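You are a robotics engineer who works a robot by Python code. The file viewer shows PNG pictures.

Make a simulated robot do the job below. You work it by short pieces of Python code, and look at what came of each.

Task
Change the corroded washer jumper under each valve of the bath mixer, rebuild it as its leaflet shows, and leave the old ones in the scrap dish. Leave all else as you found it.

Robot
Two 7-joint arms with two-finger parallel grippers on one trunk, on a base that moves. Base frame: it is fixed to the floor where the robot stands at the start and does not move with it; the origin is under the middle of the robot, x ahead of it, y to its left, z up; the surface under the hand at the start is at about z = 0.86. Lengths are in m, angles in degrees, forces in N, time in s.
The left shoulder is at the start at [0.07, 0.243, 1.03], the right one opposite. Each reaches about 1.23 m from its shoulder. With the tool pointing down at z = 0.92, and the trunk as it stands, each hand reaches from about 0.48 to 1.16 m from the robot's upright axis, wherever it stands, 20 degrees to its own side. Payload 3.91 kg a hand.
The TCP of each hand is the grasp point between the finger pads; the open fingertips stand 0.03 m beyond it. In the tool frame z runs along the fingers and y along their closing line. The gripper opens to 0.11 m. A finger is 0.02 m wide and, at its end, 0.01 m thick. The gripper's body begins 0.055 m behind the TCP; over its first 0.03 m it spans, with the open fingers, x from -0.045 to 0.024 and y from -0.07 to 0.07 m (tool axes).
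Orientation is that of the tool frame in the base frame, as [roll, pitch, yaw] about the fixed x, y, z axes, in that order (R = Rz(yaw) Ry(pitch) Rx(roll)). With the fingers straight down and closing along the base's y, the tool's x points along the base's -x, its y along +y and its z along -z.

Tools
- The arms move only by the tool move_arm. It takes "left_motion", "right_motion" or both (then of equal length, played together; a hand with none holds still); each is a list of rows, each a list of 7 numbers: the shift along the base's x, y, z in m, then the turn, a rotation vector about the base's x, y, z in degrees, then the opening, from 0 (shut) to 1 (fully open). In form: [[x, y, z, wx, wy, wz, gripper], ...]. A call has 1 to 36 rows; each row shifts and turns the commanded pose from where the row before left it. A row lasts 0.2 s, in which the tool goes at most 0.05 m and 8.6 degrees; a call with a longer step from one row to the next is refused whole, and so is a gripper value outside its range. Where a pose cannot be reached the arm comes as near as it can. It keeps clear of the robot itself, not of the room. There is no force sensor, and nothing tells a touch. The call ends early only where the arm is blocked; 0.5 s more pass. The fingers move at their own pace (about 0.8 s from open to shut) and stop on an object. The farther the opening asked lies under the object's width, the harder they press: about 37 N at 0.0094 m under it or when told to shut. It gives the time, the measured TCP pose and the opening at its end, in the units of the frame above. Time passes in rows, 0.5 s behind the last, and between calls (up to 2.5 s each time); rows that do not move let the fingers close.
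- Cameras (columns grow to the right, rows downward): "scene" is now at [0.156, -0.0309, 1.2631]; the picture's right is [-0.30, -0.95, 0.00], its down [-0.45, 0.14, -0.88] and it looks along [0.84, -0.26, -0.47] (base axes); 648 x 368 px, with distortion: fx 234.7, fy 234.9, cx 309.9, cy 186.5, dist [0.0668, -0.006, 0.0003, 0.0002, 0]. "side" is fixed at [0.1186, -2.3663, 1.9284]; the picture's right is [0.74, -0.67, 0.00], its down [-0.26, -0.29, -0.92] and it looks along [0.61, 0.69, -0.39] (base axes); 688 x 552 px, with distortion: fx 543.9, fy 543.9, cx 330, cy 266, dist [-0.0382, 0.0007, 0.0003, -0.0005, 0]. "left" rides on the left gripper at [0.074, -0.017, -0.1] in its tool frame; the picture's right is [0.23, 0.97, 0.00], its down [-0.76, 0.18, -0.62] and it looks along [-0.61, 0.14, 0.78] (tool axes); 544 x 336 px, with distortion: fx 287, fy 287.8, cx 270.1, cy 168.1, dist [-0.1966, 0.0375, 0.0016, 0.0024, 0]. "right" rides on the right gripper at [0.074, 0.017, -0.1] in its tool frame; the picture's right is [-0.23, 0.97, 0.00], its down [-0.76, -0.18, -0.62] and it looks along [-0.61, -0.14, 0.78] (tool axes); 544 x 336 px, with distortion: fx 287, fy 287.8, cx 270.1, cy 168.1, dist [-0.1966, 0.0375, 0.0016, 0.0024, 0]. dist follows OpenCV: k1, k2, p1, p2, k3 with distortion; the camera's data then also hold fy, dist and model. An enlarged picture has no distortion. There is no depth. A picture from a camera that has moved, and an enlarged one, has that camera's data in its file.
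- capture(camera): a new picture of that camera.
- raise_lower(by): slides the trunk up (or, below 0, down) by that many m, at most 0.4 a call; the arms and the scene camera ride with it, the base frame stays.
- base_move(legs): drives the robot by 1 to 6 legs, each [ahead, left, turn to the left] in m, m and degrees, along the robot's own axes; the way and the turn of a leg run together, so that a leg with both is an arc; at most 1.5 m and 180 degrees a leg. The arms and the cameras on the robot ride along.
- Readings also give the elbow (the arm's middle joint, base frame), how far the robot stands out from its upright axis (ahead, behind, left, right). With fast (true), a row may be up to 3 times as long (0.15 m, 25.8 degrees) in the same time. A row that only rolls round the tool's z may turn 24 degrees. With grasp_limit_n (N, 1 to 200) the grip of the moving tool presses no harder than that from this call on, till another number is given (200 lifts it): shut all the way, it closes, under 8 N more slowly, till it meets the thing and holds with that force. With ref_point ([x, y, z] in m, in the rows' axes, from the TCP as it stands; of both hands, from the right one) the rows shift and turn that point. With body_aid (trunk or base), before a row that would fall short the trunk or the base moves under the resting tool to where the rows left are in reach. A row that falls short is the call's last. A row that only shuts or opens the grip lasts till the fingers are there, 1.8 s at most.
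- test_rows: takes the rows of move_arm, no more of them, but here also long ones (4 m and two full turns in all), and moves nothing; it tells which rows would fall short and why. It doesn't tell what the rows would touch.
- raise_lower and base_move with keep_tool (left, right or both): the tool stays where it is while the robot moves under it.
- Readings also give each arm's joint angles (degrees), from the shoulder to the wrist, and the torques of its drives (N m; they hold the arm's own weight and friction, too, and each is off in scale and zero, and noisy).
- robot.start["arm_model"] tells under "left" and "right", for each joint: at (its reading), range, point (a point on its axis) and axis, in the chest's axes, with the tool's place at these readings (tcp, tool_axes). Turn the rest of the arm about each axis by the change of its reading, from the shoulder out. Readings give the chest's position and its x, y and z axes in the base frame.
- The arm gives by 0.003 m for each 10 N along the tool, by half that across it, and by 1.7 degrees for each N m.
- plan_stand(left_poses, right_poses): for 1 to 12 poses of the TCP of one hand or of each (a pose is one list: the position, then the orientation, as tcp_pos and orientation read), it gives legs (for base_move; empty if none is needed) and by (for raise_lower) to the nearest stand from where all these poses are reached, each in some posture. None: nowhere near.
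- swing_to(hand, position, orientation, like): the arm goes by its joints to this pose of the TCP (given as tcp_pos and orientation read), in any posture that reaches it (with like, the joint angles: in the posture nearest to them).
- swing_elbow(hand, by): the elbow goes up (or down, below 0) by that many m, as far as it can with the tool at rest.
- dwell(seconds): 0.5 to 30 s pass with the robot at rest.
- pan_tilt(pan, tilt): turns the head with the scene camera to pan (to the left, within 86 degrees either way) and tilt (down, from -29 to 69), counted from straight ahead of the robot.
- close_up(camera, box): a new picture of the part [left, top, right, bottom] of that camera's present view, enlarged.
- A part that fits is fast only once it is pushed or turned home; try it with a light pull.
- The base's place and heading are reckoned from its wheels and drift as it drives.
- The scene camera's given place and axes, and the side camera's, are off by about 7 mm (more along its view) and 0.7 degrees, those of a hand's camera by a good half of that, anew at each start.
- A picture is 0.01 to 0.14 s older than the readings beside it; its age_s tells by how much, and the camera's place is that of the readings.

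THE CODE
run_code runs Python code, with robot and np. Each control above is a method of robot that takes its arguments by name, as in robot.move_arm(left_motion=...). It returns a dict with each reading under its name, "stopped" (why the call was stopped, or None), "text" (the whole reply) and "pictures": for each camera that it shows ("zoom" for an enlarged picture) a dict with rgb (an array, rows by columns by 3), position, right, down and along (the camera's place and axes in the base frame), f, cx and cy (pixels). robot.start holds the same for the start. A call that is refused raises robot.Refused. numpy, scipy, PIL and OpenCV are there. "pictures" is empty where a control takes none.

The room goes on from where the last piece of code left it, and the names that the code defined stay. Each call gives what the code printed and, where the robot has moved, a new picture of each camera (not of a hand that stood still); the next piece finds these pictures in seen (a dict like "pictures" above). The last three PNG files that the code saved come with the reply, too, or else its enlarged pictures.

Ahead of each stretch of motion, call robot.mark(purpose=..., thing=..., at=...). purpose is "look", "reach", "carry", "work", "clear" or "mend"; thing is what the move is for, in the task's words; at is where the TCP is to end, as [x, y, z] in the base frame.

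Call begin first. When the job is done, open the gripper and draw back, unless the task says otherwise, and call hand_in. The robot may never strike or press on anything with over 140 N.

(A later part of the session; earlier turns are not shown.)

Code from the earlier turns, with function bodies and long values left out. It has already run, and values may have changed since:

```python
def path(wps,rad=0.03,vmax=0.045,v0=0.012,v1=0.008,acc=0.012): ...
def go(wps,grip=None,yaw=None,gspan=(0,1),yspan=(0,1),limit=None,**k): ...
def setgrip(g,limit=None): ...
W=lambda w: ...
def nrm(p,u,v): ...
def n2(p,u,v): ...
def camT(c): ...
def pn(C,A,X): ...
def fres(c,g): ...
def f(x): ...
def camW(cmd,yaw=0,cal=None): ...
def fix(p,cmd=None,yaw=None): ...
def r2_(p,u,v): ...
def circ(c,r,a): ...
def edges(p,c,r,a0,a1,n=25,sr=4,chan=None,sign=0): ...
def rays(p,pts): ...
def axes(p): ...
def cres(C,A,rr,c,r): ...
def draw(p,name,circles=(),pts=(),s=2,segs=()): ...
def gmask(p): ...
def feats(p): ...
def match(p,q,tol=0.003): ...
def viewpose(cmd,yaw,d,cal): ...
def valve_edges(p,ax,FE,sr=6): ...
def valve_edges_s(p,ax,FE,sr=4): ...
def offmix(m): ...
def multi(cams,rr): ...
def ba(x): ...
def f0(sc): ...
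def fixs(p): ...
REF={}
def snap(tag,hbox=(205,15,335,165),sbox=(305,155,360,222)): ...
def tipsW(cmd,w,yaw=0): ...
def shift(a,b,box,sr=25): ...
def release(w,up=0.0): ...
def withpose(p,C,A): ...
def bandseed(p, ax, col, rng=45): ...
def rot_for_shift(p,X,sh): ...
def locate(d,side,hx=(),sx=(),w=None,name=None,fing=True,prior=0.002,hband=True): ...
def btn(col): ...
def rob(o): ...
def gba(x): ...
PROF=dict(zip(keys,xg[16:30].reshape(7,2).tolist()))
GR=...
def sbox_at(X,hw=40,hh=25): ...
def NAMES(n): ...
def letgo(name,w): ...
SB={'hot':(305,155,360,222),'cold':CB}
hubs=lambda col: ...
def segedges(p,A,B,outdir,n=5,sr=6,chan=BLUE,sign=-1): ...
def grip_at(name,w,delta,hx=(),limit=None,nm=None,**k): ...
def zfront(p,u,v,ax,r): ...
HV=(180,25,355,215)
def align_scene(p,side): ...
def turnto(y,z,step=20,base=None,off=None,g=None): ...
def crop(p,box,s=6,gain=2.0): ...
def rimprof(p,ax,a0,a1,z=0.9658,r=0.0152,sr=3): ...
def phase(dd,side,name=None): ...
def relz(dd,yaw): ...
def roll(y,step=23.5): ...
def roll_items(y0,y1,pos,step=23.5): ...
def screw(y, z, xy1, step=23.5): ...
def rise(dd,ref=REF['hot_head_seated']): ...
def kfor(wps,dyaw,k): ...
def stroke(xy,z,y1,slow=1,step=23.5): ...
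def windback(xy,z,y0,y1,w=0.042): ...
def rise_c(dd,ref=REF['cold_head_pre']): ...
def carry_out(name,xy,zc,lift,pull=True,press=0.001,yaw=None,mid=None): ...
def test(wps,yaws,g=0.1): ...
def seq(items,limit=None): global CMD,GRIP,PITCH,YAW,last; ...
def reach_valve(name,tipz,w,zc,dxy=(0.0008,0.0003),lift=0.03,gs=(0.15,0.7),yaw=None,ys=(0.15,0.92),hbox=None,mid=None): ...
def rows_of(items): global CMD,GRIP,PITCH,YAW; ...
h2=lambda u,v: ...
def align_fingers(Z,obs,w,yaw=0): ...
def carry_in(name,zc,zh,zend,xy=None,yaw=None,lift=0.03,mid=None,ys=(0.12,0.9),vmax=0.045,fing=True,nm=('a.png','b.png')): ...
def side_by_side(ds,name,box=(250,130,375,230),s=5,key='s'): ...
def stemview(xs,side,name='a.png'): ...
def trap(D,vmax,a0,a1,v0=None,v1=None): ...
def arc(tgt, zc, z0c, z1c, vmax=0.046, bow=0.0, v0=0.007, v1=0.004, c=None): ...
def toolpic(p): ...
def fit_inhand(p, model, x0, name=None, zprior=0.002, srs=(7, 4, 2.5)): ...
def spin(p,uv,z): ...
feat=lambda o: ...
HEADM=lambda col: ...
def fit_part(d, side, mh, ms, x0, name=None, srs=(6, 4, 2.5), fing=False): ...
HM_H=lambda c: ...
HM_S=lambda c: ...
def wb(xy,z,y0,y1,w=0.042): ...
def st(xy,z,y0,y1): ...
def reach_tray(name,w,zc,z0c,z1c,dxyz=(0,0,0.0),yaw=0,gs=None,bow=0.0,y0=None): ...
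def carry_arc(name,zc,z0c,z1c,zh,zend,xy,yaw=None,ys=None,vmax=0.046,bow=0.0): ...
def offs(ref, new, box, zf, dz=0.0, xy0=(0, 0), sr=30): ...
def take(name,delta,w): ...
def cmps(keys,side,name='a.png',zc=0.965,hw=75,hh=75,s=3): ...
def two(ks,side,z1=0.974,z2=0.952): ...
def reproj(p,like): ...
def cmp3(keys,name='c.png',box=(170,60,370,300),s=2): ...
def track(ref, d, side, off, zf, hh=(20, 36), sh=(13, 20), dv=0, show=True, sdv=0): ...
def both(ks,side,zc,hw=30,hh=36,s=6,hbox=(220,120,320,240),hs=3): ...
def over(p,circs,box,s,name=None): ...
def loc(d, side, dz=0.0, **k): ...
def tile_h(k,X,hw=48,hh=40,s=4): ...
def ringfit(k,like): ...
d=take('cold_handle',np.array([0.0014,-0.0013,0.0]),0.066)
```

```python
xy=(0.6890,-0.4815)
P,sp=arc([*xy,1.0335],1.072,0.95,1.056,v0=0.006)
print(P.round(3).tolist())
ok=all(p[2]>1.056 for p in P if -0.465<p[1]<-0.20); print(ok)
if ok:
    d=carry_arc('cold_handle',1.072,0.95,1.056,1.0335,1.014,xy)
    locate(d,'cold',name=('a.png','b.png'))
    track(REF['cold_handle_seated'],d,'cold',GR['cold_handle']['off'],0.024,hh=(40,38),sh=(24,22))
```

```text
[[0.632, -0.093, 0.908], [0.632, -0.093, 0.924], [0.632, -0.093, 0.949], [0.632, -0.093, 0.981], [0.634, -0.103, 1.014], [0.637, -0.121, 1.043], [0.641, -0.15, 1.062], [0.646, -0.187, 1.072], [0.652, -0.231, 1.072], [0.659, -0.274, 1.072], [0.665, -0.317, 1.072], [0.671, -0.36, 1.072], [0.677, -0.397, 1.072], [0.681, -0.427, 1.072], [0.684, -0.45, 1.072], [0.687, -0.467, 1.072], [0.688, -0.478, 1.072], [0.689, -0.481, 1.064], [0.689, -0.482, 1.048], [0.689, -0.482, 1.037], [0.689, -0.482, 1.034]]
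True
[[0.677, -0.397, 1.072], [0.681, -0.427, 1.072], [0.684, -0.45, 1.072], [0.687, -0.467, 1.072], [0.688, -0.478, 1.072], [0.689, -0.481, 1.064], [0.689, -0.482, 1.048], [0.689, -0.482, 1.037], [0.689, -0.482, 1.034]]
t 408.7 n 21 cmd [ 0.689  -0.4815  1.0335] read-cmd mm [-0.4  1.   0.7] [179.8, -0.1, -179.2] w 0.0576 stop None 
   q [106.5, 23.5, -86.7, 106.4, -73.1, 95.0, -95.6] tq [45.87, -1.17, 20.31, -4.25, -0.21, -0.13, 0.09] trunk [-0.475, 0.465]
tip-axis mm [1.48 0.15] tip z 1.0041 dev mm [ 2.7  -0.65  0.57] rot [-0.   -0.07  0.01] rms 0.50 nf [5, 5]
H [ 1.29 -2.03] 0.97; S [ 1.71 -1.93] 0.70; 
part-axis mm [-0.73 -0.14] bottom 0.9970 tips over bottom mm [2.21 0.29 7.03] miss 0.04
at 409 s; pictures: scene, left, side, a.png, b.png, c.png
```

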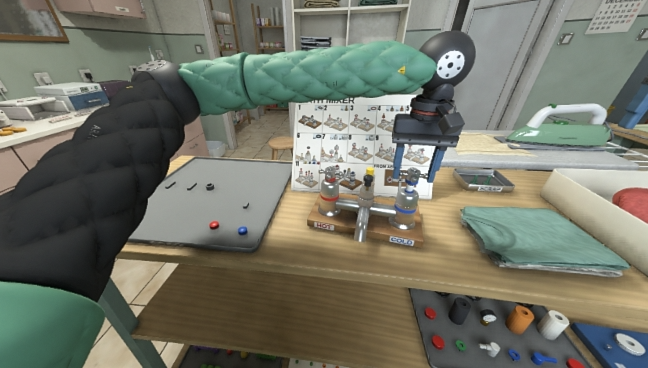

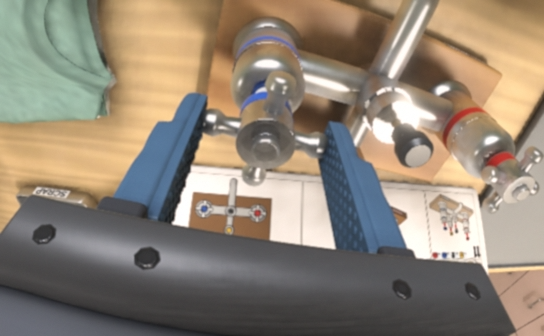

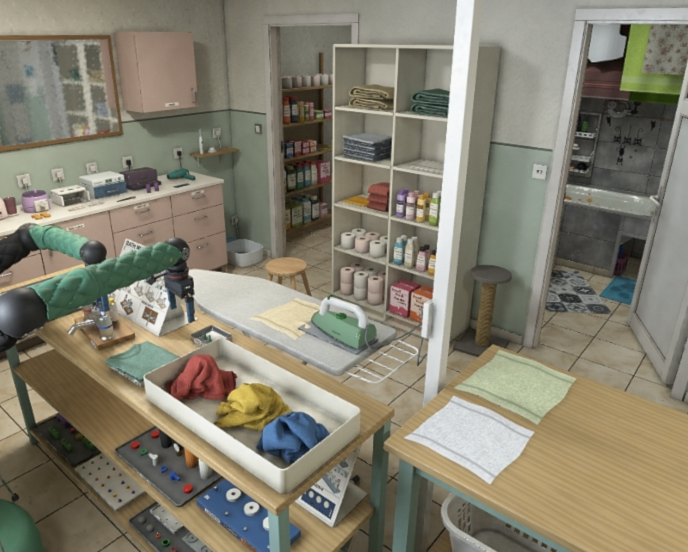

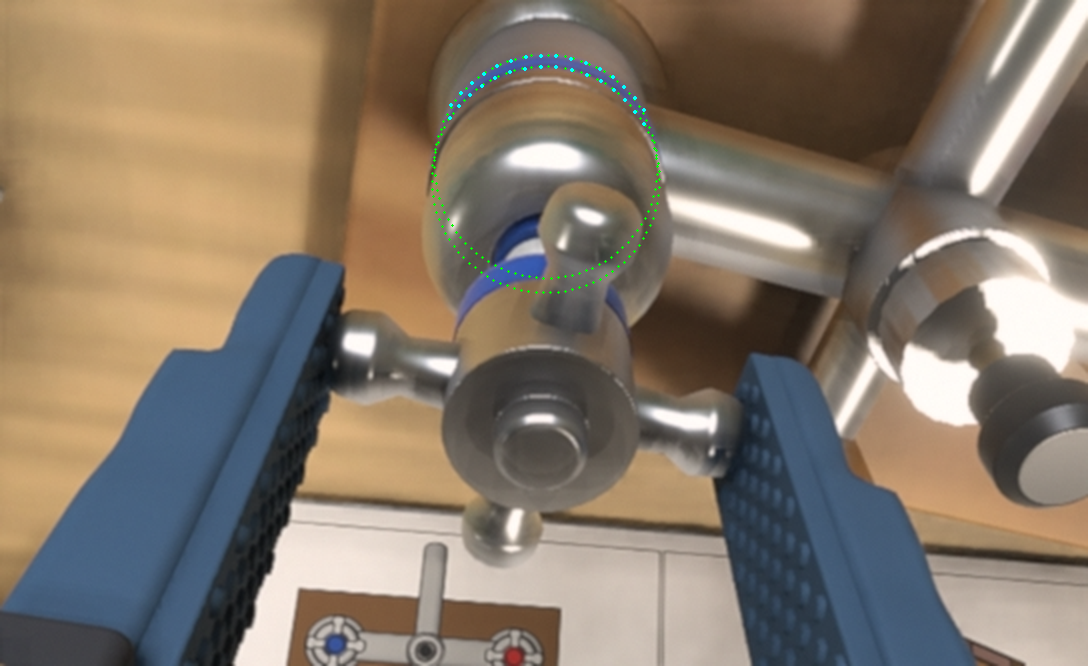

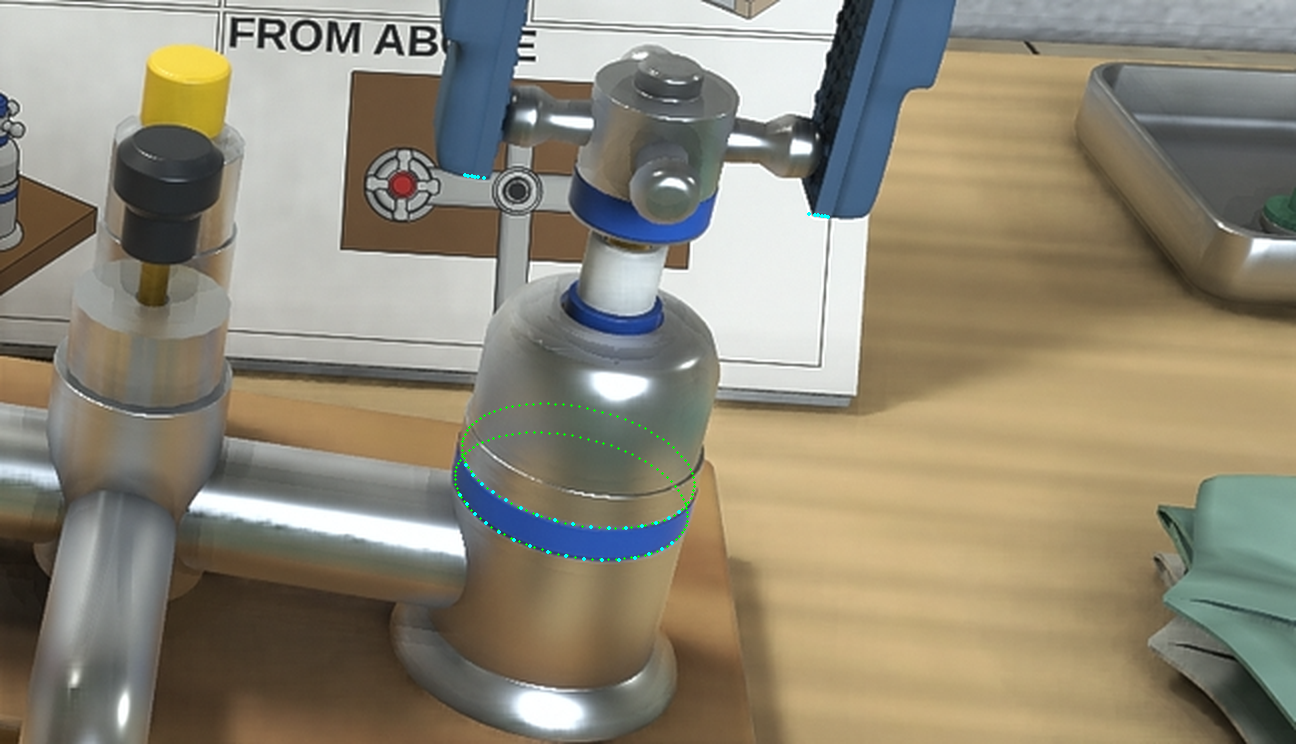

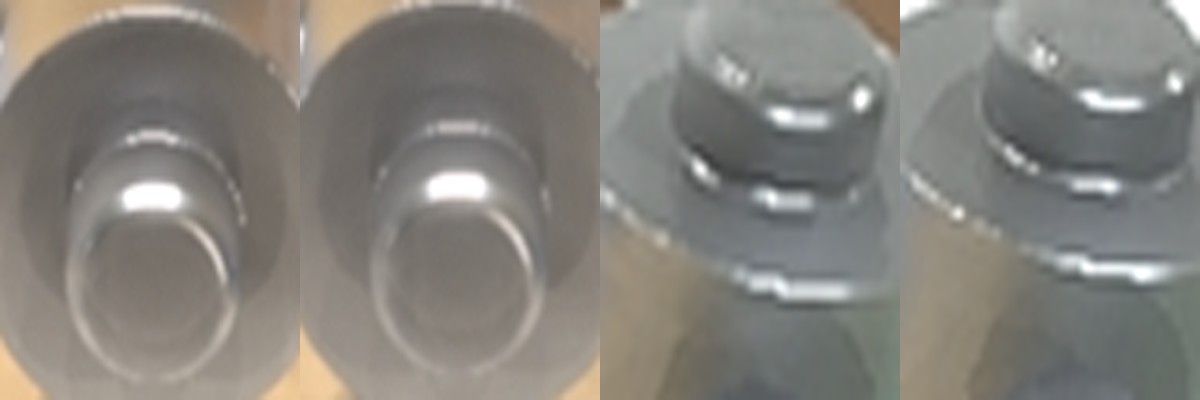

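```python
xy=(0.6895,-0.4814)
seq([{'P':[[*xy,z] for z in (1.030,1.0265,1.023,1.020)]}])
d=snap('cold_handle_h2',hbox=HV,sbox=SB['cold'])
locate(d,'cold')
track(REF['cold_handle_seated'],d,'cold',GR['cold_handle']['off'],0.024,hh=(40,38),sh=(24,22))
both(['cold_handle_seated','cold_handle_hover','cold_handle_h2'],'cold',0.988)
```

```text
t 409.9 n 4 cmd [ 0.6895 -0.4814  1.02  ] read-cmd mm [-2.1  1.6  1.2] [179.8, -0.1, -179.2] w 0.0576 stop None 
   q [105.6, 23.7, -87.2, 107.1, -74.1, 94.3, -95.3] tq [46.18, -1.36, 19.57, -4.85, -0.42, 0.22, 0.33] trunk [-0.475, 0.465]
tip-axis mm [0.97 0.76] tip z 0.9899 dev mm [ 1.69 -0.14 -0.11] rot [ 0.   -0.03  0.01] rms 0.42 nf [5, 5]
H [ 1.22 -2.02] 0.97; S [ 0.85 -1.  ] 0.94; 
part-axis mm [-0.82  0.59] bottom 0.9823 tips over bottom mm [1.79 0.18 7.62] miss 0.01
at 410 s; pictures: scene, left, side, c.png, a.png
```

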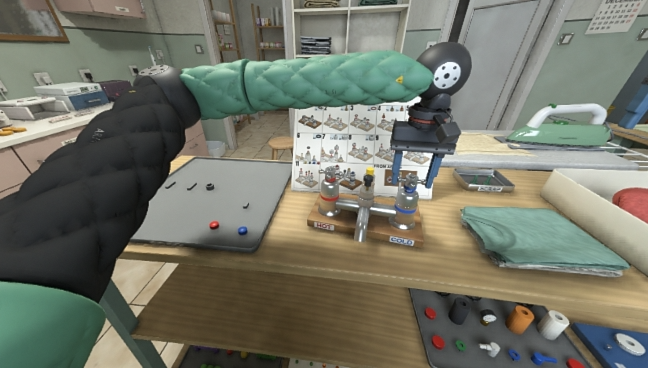

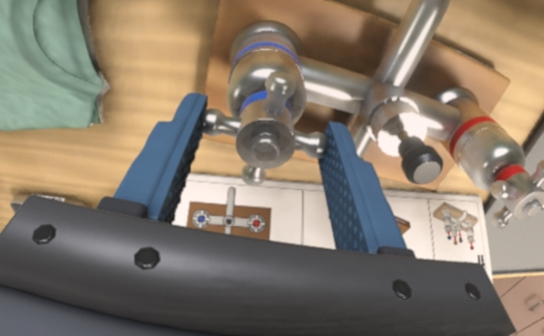

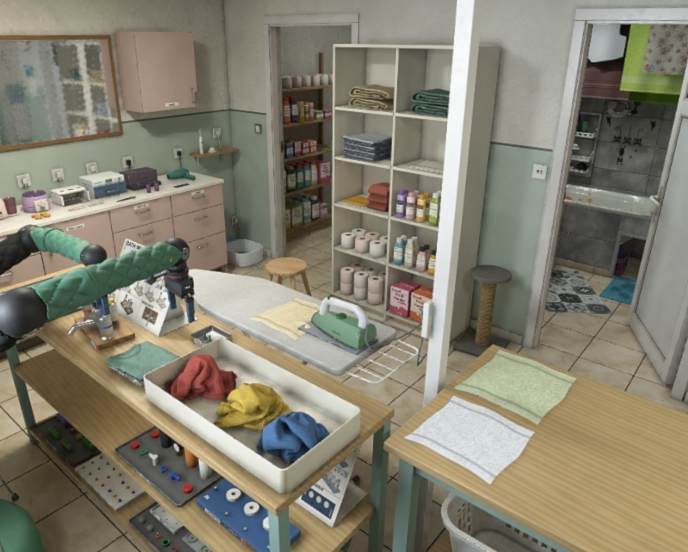

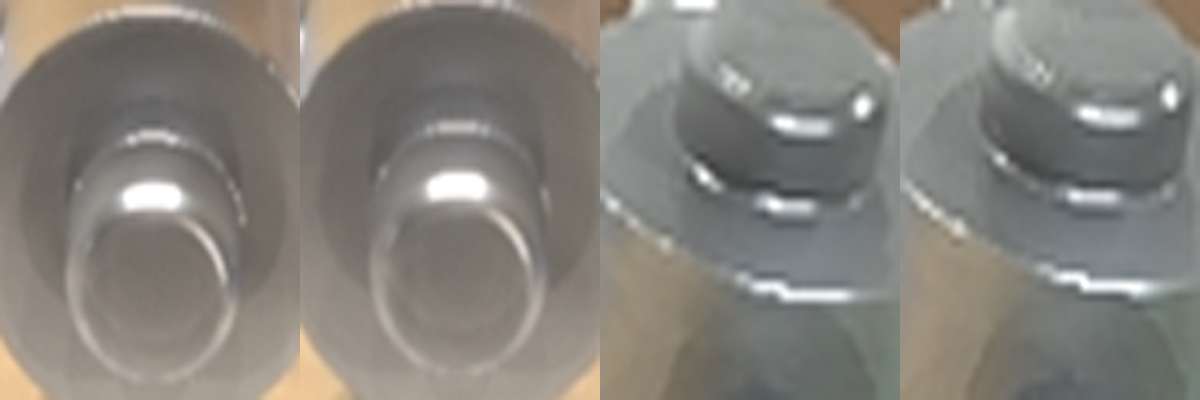

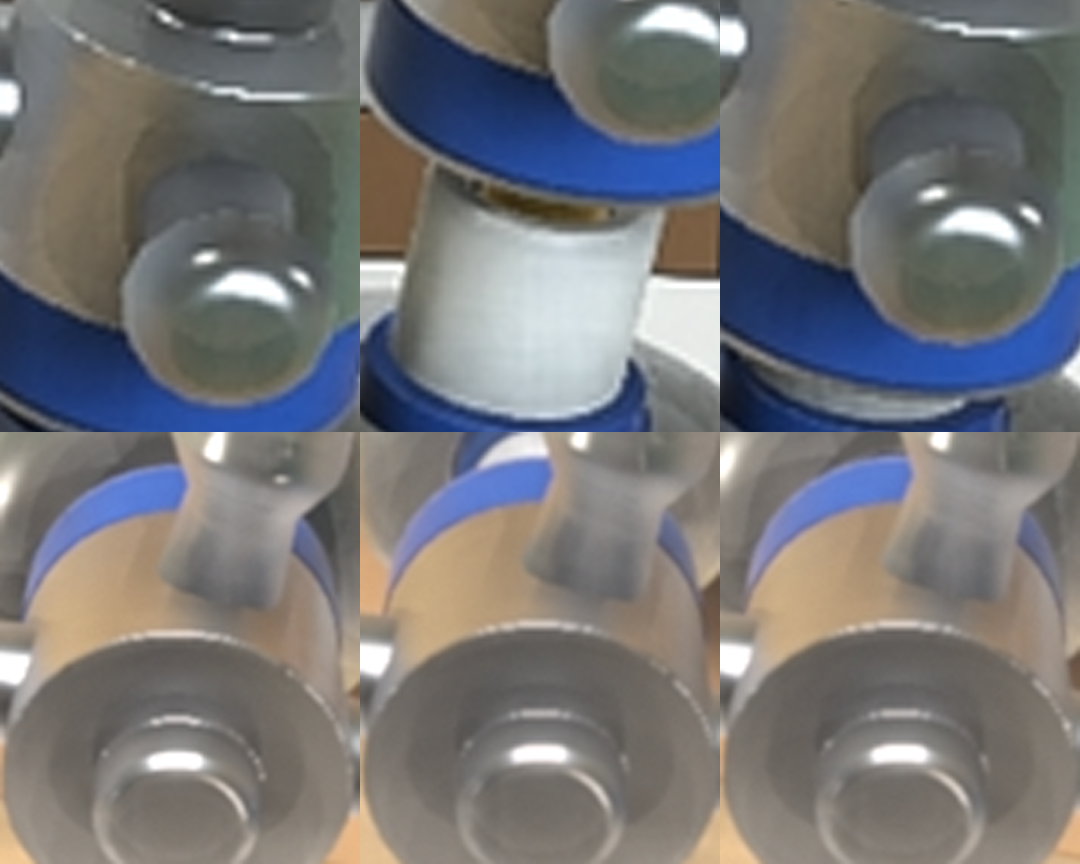

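```python
xy=(0.6900,-0.4819)
robot.mark(purpose='work',thing=NAMES('cold_handle'),at=[*xy,1.0075])
seq([{'P':[[*xy,z] for z in (1.017,1.0135,1.0102,1.0075)]}])
d=snap('cold_handle_press',hbox=HV,sbox=SB['cold'])
loc(d,'cold',0.0065)
track(REF['cold_handle_seated'],d,'cold',GR['cold_handle']['off'],0.024,hh=(40,38),sh=(24,22))
both(['cold_handle_seated','cold_handle_h2','cold_handle_press'],'cold',0.985)
```

```text
t 410.9 n 4 cmd [ 0.69   -0.4819  1.0075] read-cmd mm [-0.7  1.   7.4] [179.7, 0.1, -179.3] w 0.0575 stop None 
   q [105.2, 23.6, -87.4, 107.1, -74.6, 94.1, -95.3] tq [35.69, -5.14, 11.46, -1.6, -0.24, -0.19, -0.1] trunk [-0.475, 0.465]
tip-axis mm [1.72 0.45] tip z 0.9848 dev mm [1.94 0.05 0.76] rot [-0.   -0.05  0.01] rms 0.45 nf [5, 5]
   dev z mm 7.26
H [ 1.13 -1.9 ] 0.98; S [ 1.18 -0.86] 0.92; 
part-axis mm [-0.07  0.2 ] bottom 0.9771 tips over bottom mm [1.79 0.25 7.62] miss 0.05
at 411 s; pictures: scene, left, side, c.png, a.png
```

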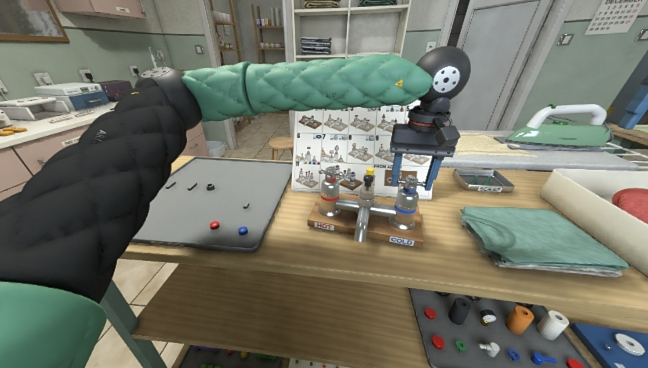

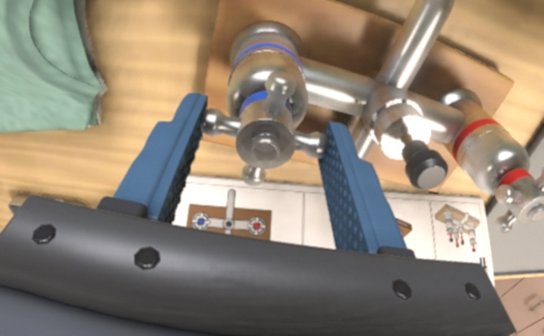

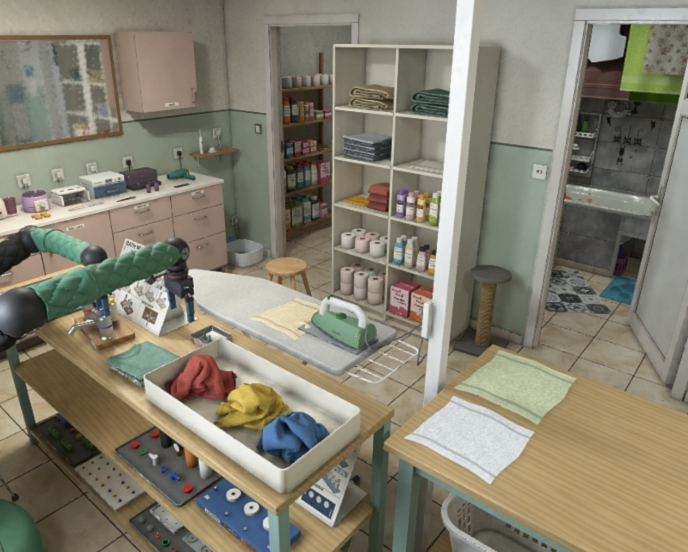

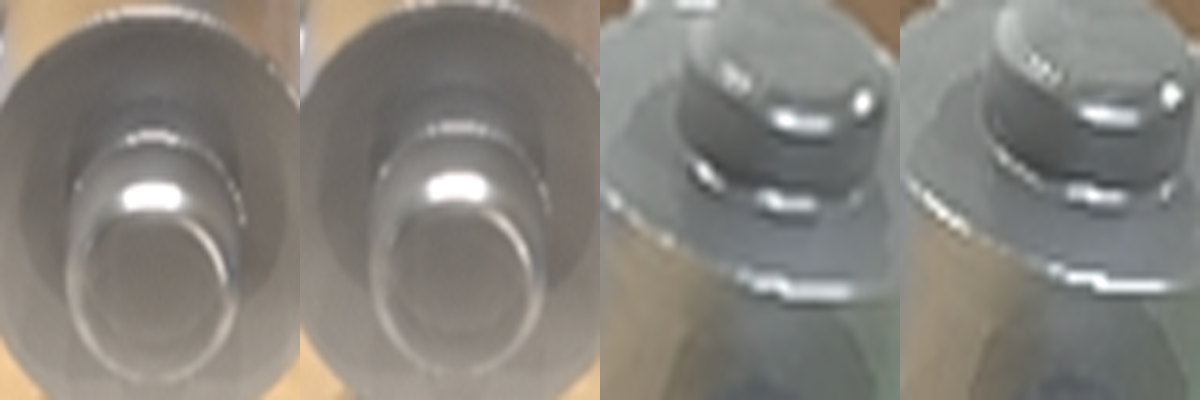

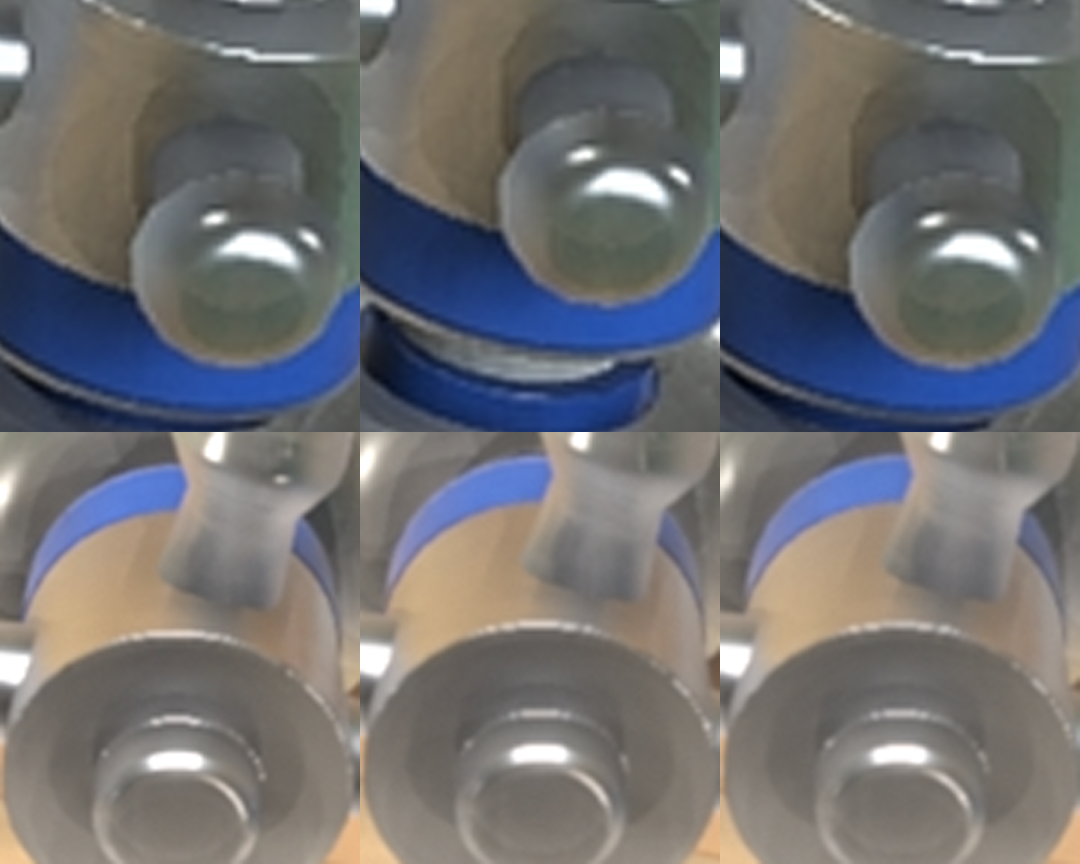

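```python
robot.mark(purpose='work',thing=NAMES('cold_handle'),at=[*xy,1.0168])
seq([{'P':[[*xy,z] for z in (1.0115,1.015,1.0168)]}])
d=snap('cold_handle_pull',hbox=HV,sbox=SB['cold'])
loc(d,'cold',-0.001)
track(REF['cold_handle_seated'],d,'cold',GR['cold_handle']['off'],0.024,hh=(40,38),sh=(24,22),show=False)
both(['cold_handle_seated','cold_handle_press','cold_handle_pull'],'cold',0.985)
```

```text
t 411.7 n 3 cmd [ 0.69   -0.4819  1.0168] read-cmd mm [-0.6  1.  -1.8] [179.7, -0.1, -179.4] w 0.0572 stop None 
   q [105.2, 23.6, -87.3, 107.1, -74.5, 94.3, -95.2] tq [49.74, -0.56, 21.67, -5.77, -0.53, -0.39, 0.0] trunk [-0.475, 0.465]
tip-axis mm [1.63 0.38] tip z 0.9850 dev mm [ 1.85 -0.02 -0.76] rot [ 0.   -0.05  0.01] rms 0.44 nf [5, 5]
   dev z mm -1.76
H [ 1.05 -1.82] 0.97; S [ 1.27 -1.1 ] 0.94; 
part-axis mm [-0.19  0.11] bottom 0.9775 tips over bottom mm [1.83 0.27 7.5 ] miss 0.04
at 412 s; pictures: scene, side, a.png
```

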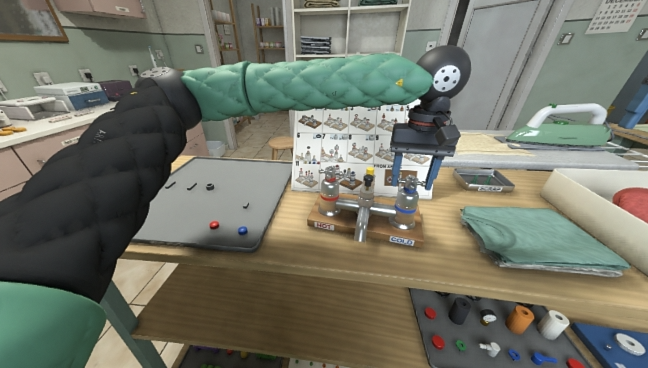

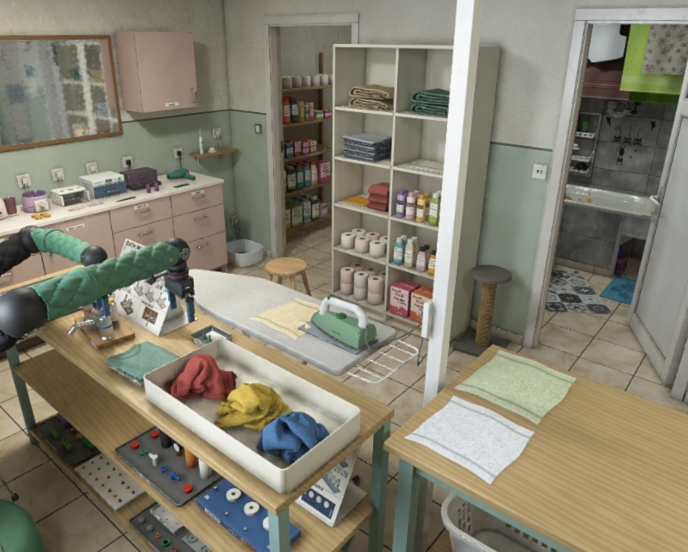

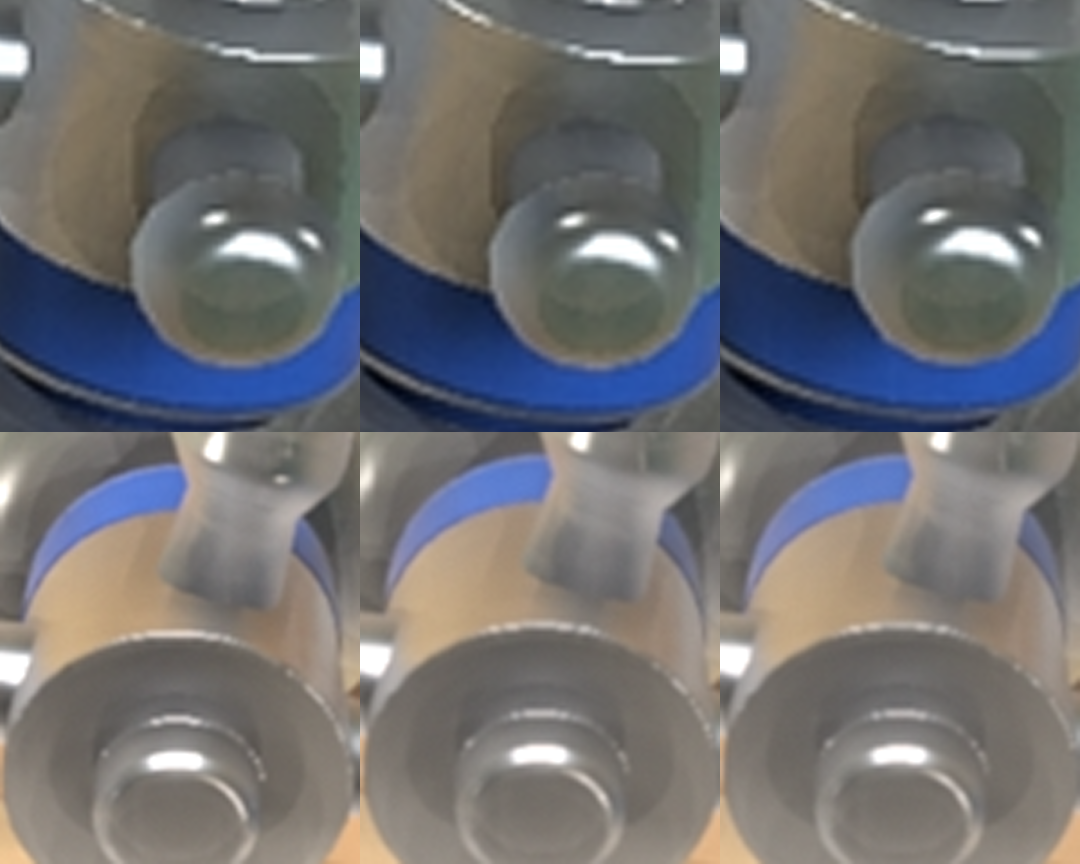

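```python
robot.mark(purpose='clear',thing=NAMES('cold_handle'),at=[*xy,1.0148])
seq([{'P':[[*xy,1.0148]]},{'g':W(0.074)}])
d=snap('cold_handle_done',hbox=HV,sbox=SB['cold'])
assert last['left_grip_width']>0.072
d=reach_tray('hot_button',0.036,1.058,1.045,0.94,dxyz=np.array([-0.0005,-0.0005,0.0012]))
print([ (k,list(REF[k].keys())) for k in REF if 'button' in k])
cmp3(['hot_button_seated','hot_button_down2','hot_button_re'])
```

```text
t 412.8 n 2 cmd [ 0.69   -0.4819  1.0148] read-cmd mm [-1.3  0.1  2.1] [179.7, -0.1, -179.4] w 0.074 stop None 
   q [105.2, 23.5, -87.2, 107.1, -74.5, 94.3, -95.2] tq [42.29, -1.48, 19.07, -3.91, -0.36, -0.04, -0.05] trunk [-0.475, 0.465]
t 418.3 n 23 cmd [ 0.5745 -0.0305  0.8972] read-cmd mm [-0.7  0.4  1.3] [179.8, -0.2, -179.5] w 0.0358 stop None 
   q [97.7, 78.1, -89.8, 132.1, -84.0, 94.7, -125.6] tq [23.98, -6.19, 16.02, -0.88, -0.27, 0.17, 0.33] trunk [-0.475, 0.465]
[('hot_button_seated', ['full', 'h', 's', 'cmd', 'w', 'H', 'S', 'tip', 'dev', 'Rm']), ('hot_button_off', ['full', 'h', 's', 'cmd', 'w', 'H', 'S', 'tip', 'dev', 'Rm']), ('hot_button_hover', ['full', 'h', 's', 'cmd', 'w']), ('hot_button_down', ['full', 'h', 's', 'cmd', 'w']), ('hot_button_down2', ['full', 'h', 's', 'cmd', 'w']), ('hot_button_left', ['full', 'h', 's', 'cmd', 'w']), ('cold_button_pre', ['full', 'h', 's', 'cmd', 'w', 'H', 'S', 'tip', 'dev', 'Rm']), ('cold_button_seated', ['full', 'h', 's', 'cmd', 'w', 'H', 'S', 'tip', 'dev', 'Rm']), ('cold_button_down', ['full', 'h', 's', 'cmd', 'w']), ('cold_button_left', ['full', 'h', 's', 'cmd', 'w']), ('hot_button_re', ['full', 'h', 's', 'cmd', 'w'])]
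at 418 s; pictures: scene, left, side, a.png, b.png, c.png
```

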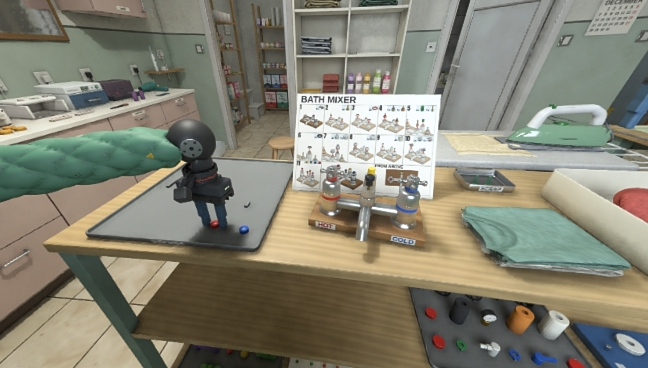

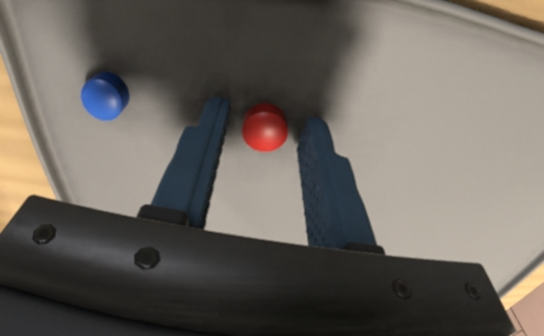

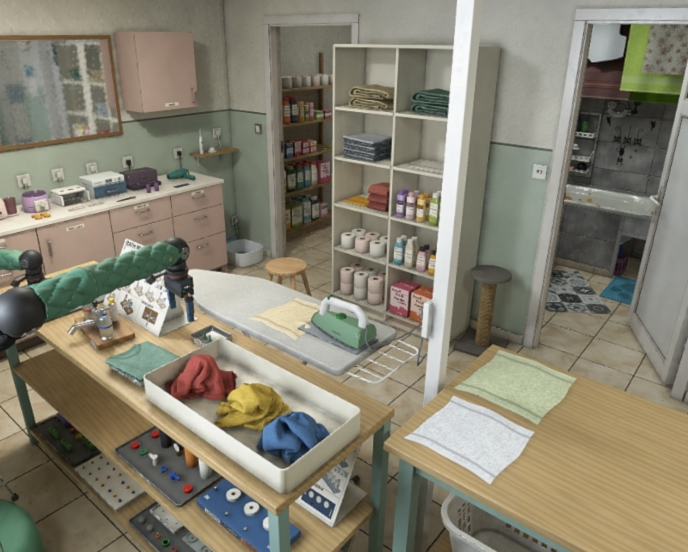

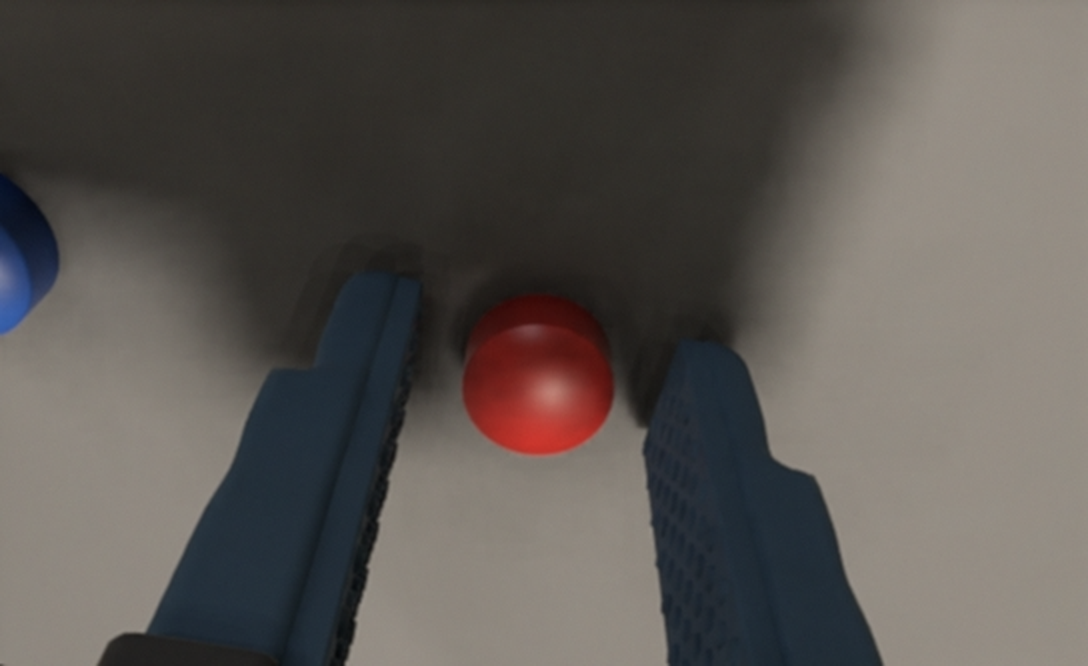

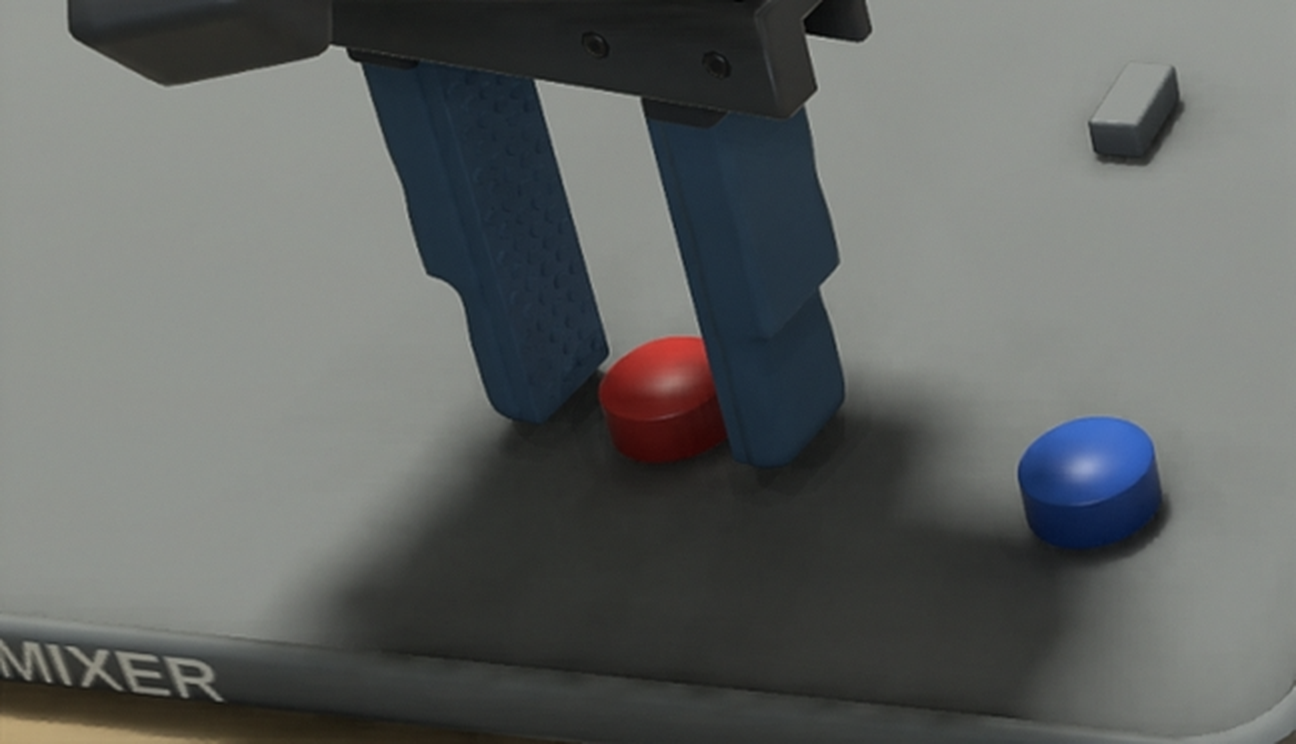

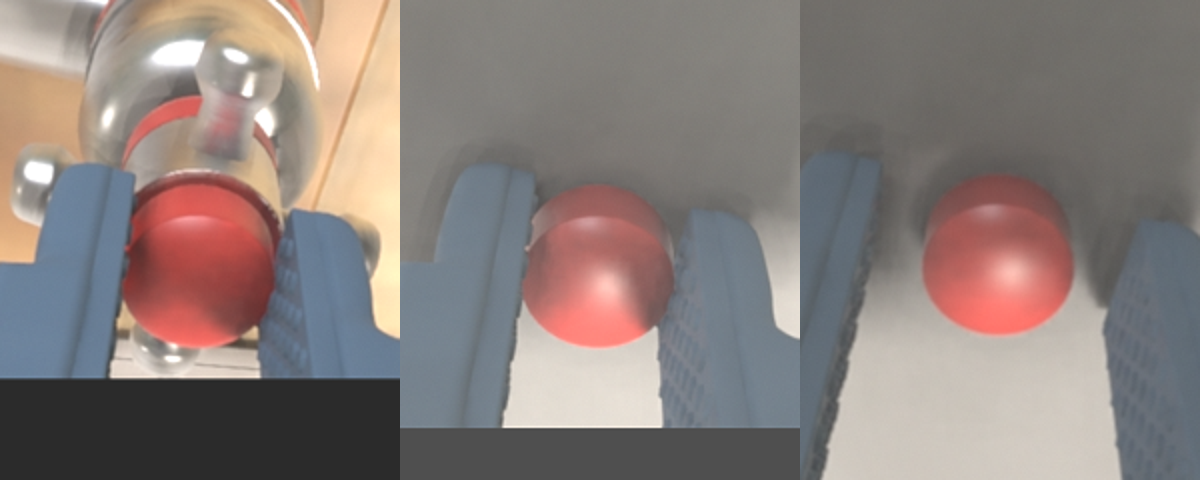

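```python
o=offs(reproj(REF['hot_button_down2']['h'],d['h']),d['h'],(236,148,302,238),0.005,dz=-0.001)
print(PROF)
d=take('hot_button',np.zeros(3),0.036)
cmp3(['hot_button_seated','hot_button_down2','hot_button_grip'],box=(200,120,340,260),s=3)
```

```text
shift [ 2.  -6.6] 0.89 offset mm [-1.67  0.2  -1.  ]
{'btop': [0.010583463058269913, 1.0141863245498315], 'bbot': [0.010252754915061961, 1.0030831096065276], 'hband': [0.012928903362145288, 0.9855179424899265], 'hbot': [0.013143242153488912, 0.9779032227303851], 'band1': [0.02288958170107353, 0.9357681746328507], 'band0': [0.023091507873081788, 0.928096607887591], 'flange': [0.029325109067001965, 0.8888069596771573]}
t 418.9 n 1 cmd [ 0.5745 -0.0305  0.8972] read-cmd mm [ 0.6 -0.4  1.7] [179.8, -0.3, -179.5] w 0.0211 stop None 
   q [97.7, 78.0, -89.7, 132.0, -83.9, 94.7, -125.5] tq [23.1, -6.71, 16.4, -0.72, -0.46, 0.14, -0.04] trunk [-0.475, 0.465]
at 419 s; pictures: scene, left, side, c.png
```

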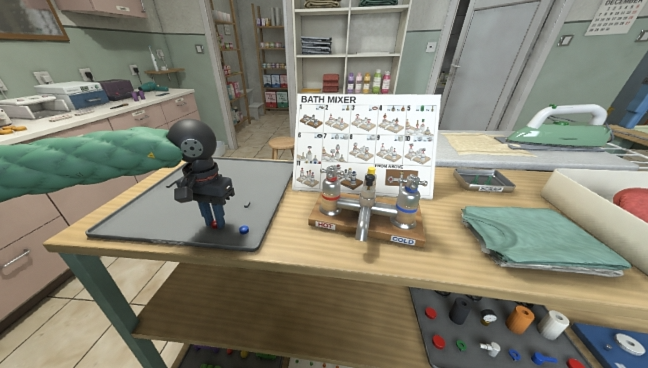

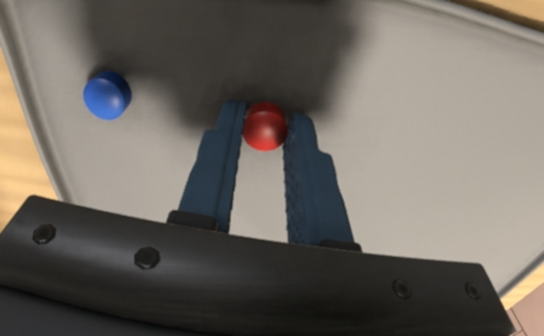

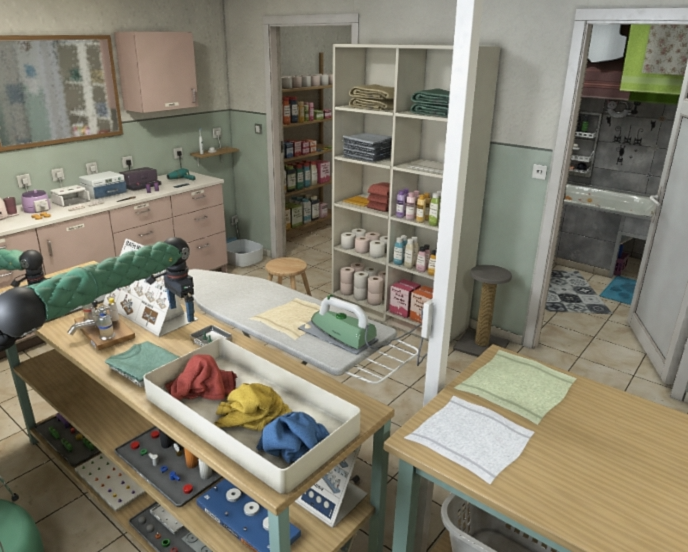

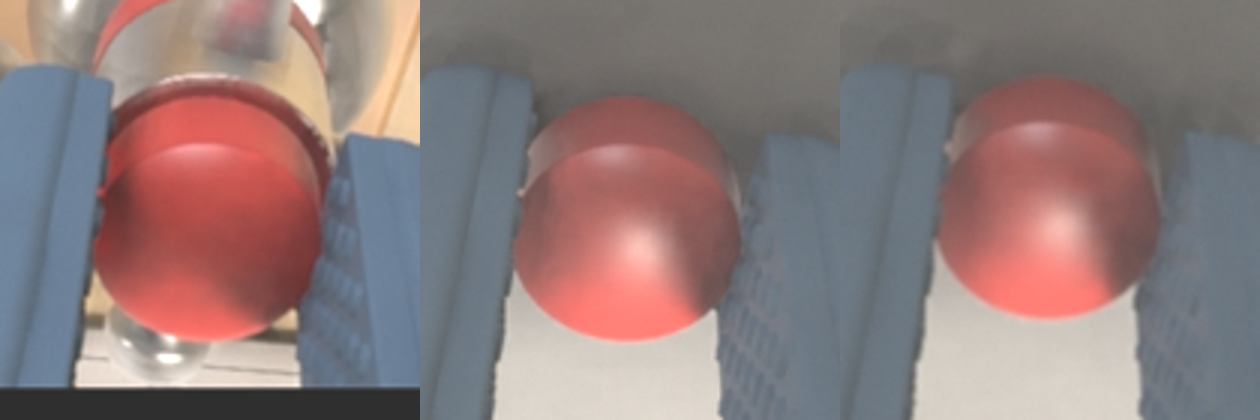

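```python
xy=(0.6919,-0.3013)
P,sp=arc([*xy,1.0455],1.066,0.915,1.06,v0=0.006)
print(P.round(3).tolist())
ok=all(p[2]>1.055 for p in P if -0.295<p[1]<-0.22); print(ok)
if ok:
    d=carry_arc('hot_button',1.066,0.915,1.06,1.0455,1.0365,xy)
    locate(d,'hot',name=('a.png','b.png'))
    track(REF['hot_button_seated'],d,'hot',GR['hot_button']['off'],0.009,hh=(26,34),sh=(14,14))
```

```text
[[0.574, -0.03, 0.903], [0.574, -0.03, 0.918], [0.578, -0.039, 0.943], [0.585, -0.056, 0.976], [0.596, -0.081, 1.008], [0.611, -0.115, 1.037], [0.628, -0.154, 1.056], [0.645, -0.192, 1.066], [0.659, -0.225, 1.066], [0.671, -0.252, 1.066], [0.68, -0.273, 1.066], [0.686, -0.289, 1.066], [0.69, -0.298, 1.066], [0.692, -0.301, 1.066], [0.692, -0.301, 1.059], [0.692, -0.301, 1.049], [0.692, -0.301, 1.046]]
True
[[0.659, -0.225, 1.066], [0.671, -0.252, 1.066], [0.68, -0.273, 1.066], [0.686, -0.289, 1.066], [0.69, -0.298, 1.066], [0.692, -0.301, 1.066], [0.692, -0.301, 1.059], [0.692, -0.301, 1.049], [0.692, -0.301, 1.046]]
t 423.3 n 17 cmd [ 0.6919 -0.3013  1.0455] read-cmd mm [-0.3 -0.3  0.7] [179.8, -0.3, -179.5] w 0.0211 stop None 
   q [106.5, 41.8, -85.4, 113.9, -72.6, 99.1, -105.8] tq [42.61, -6.58, 18.37, -4.94, -0.27, -0.03, 0.38] trunk [-0.475, 0.465]
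tip-axis mm [-0.89  0.12] tip z 1.0160 dev mm [-1.56 -0.8   0.5 ] rot [ 0.01 -0.04  0.  ] rms 0.57 nf [5, 5]
H [ 0.7  -7.39] 0.88; S [-0.65  6.31] 0.95; 
part-axis mm [-0.33 -0.24] bottom 1.0106 tips over bottom mm [-0.56  0.36  5.41] miss 0.02
at 423 s; pictures: scene, left, side, a.png, b.png, c.png
```

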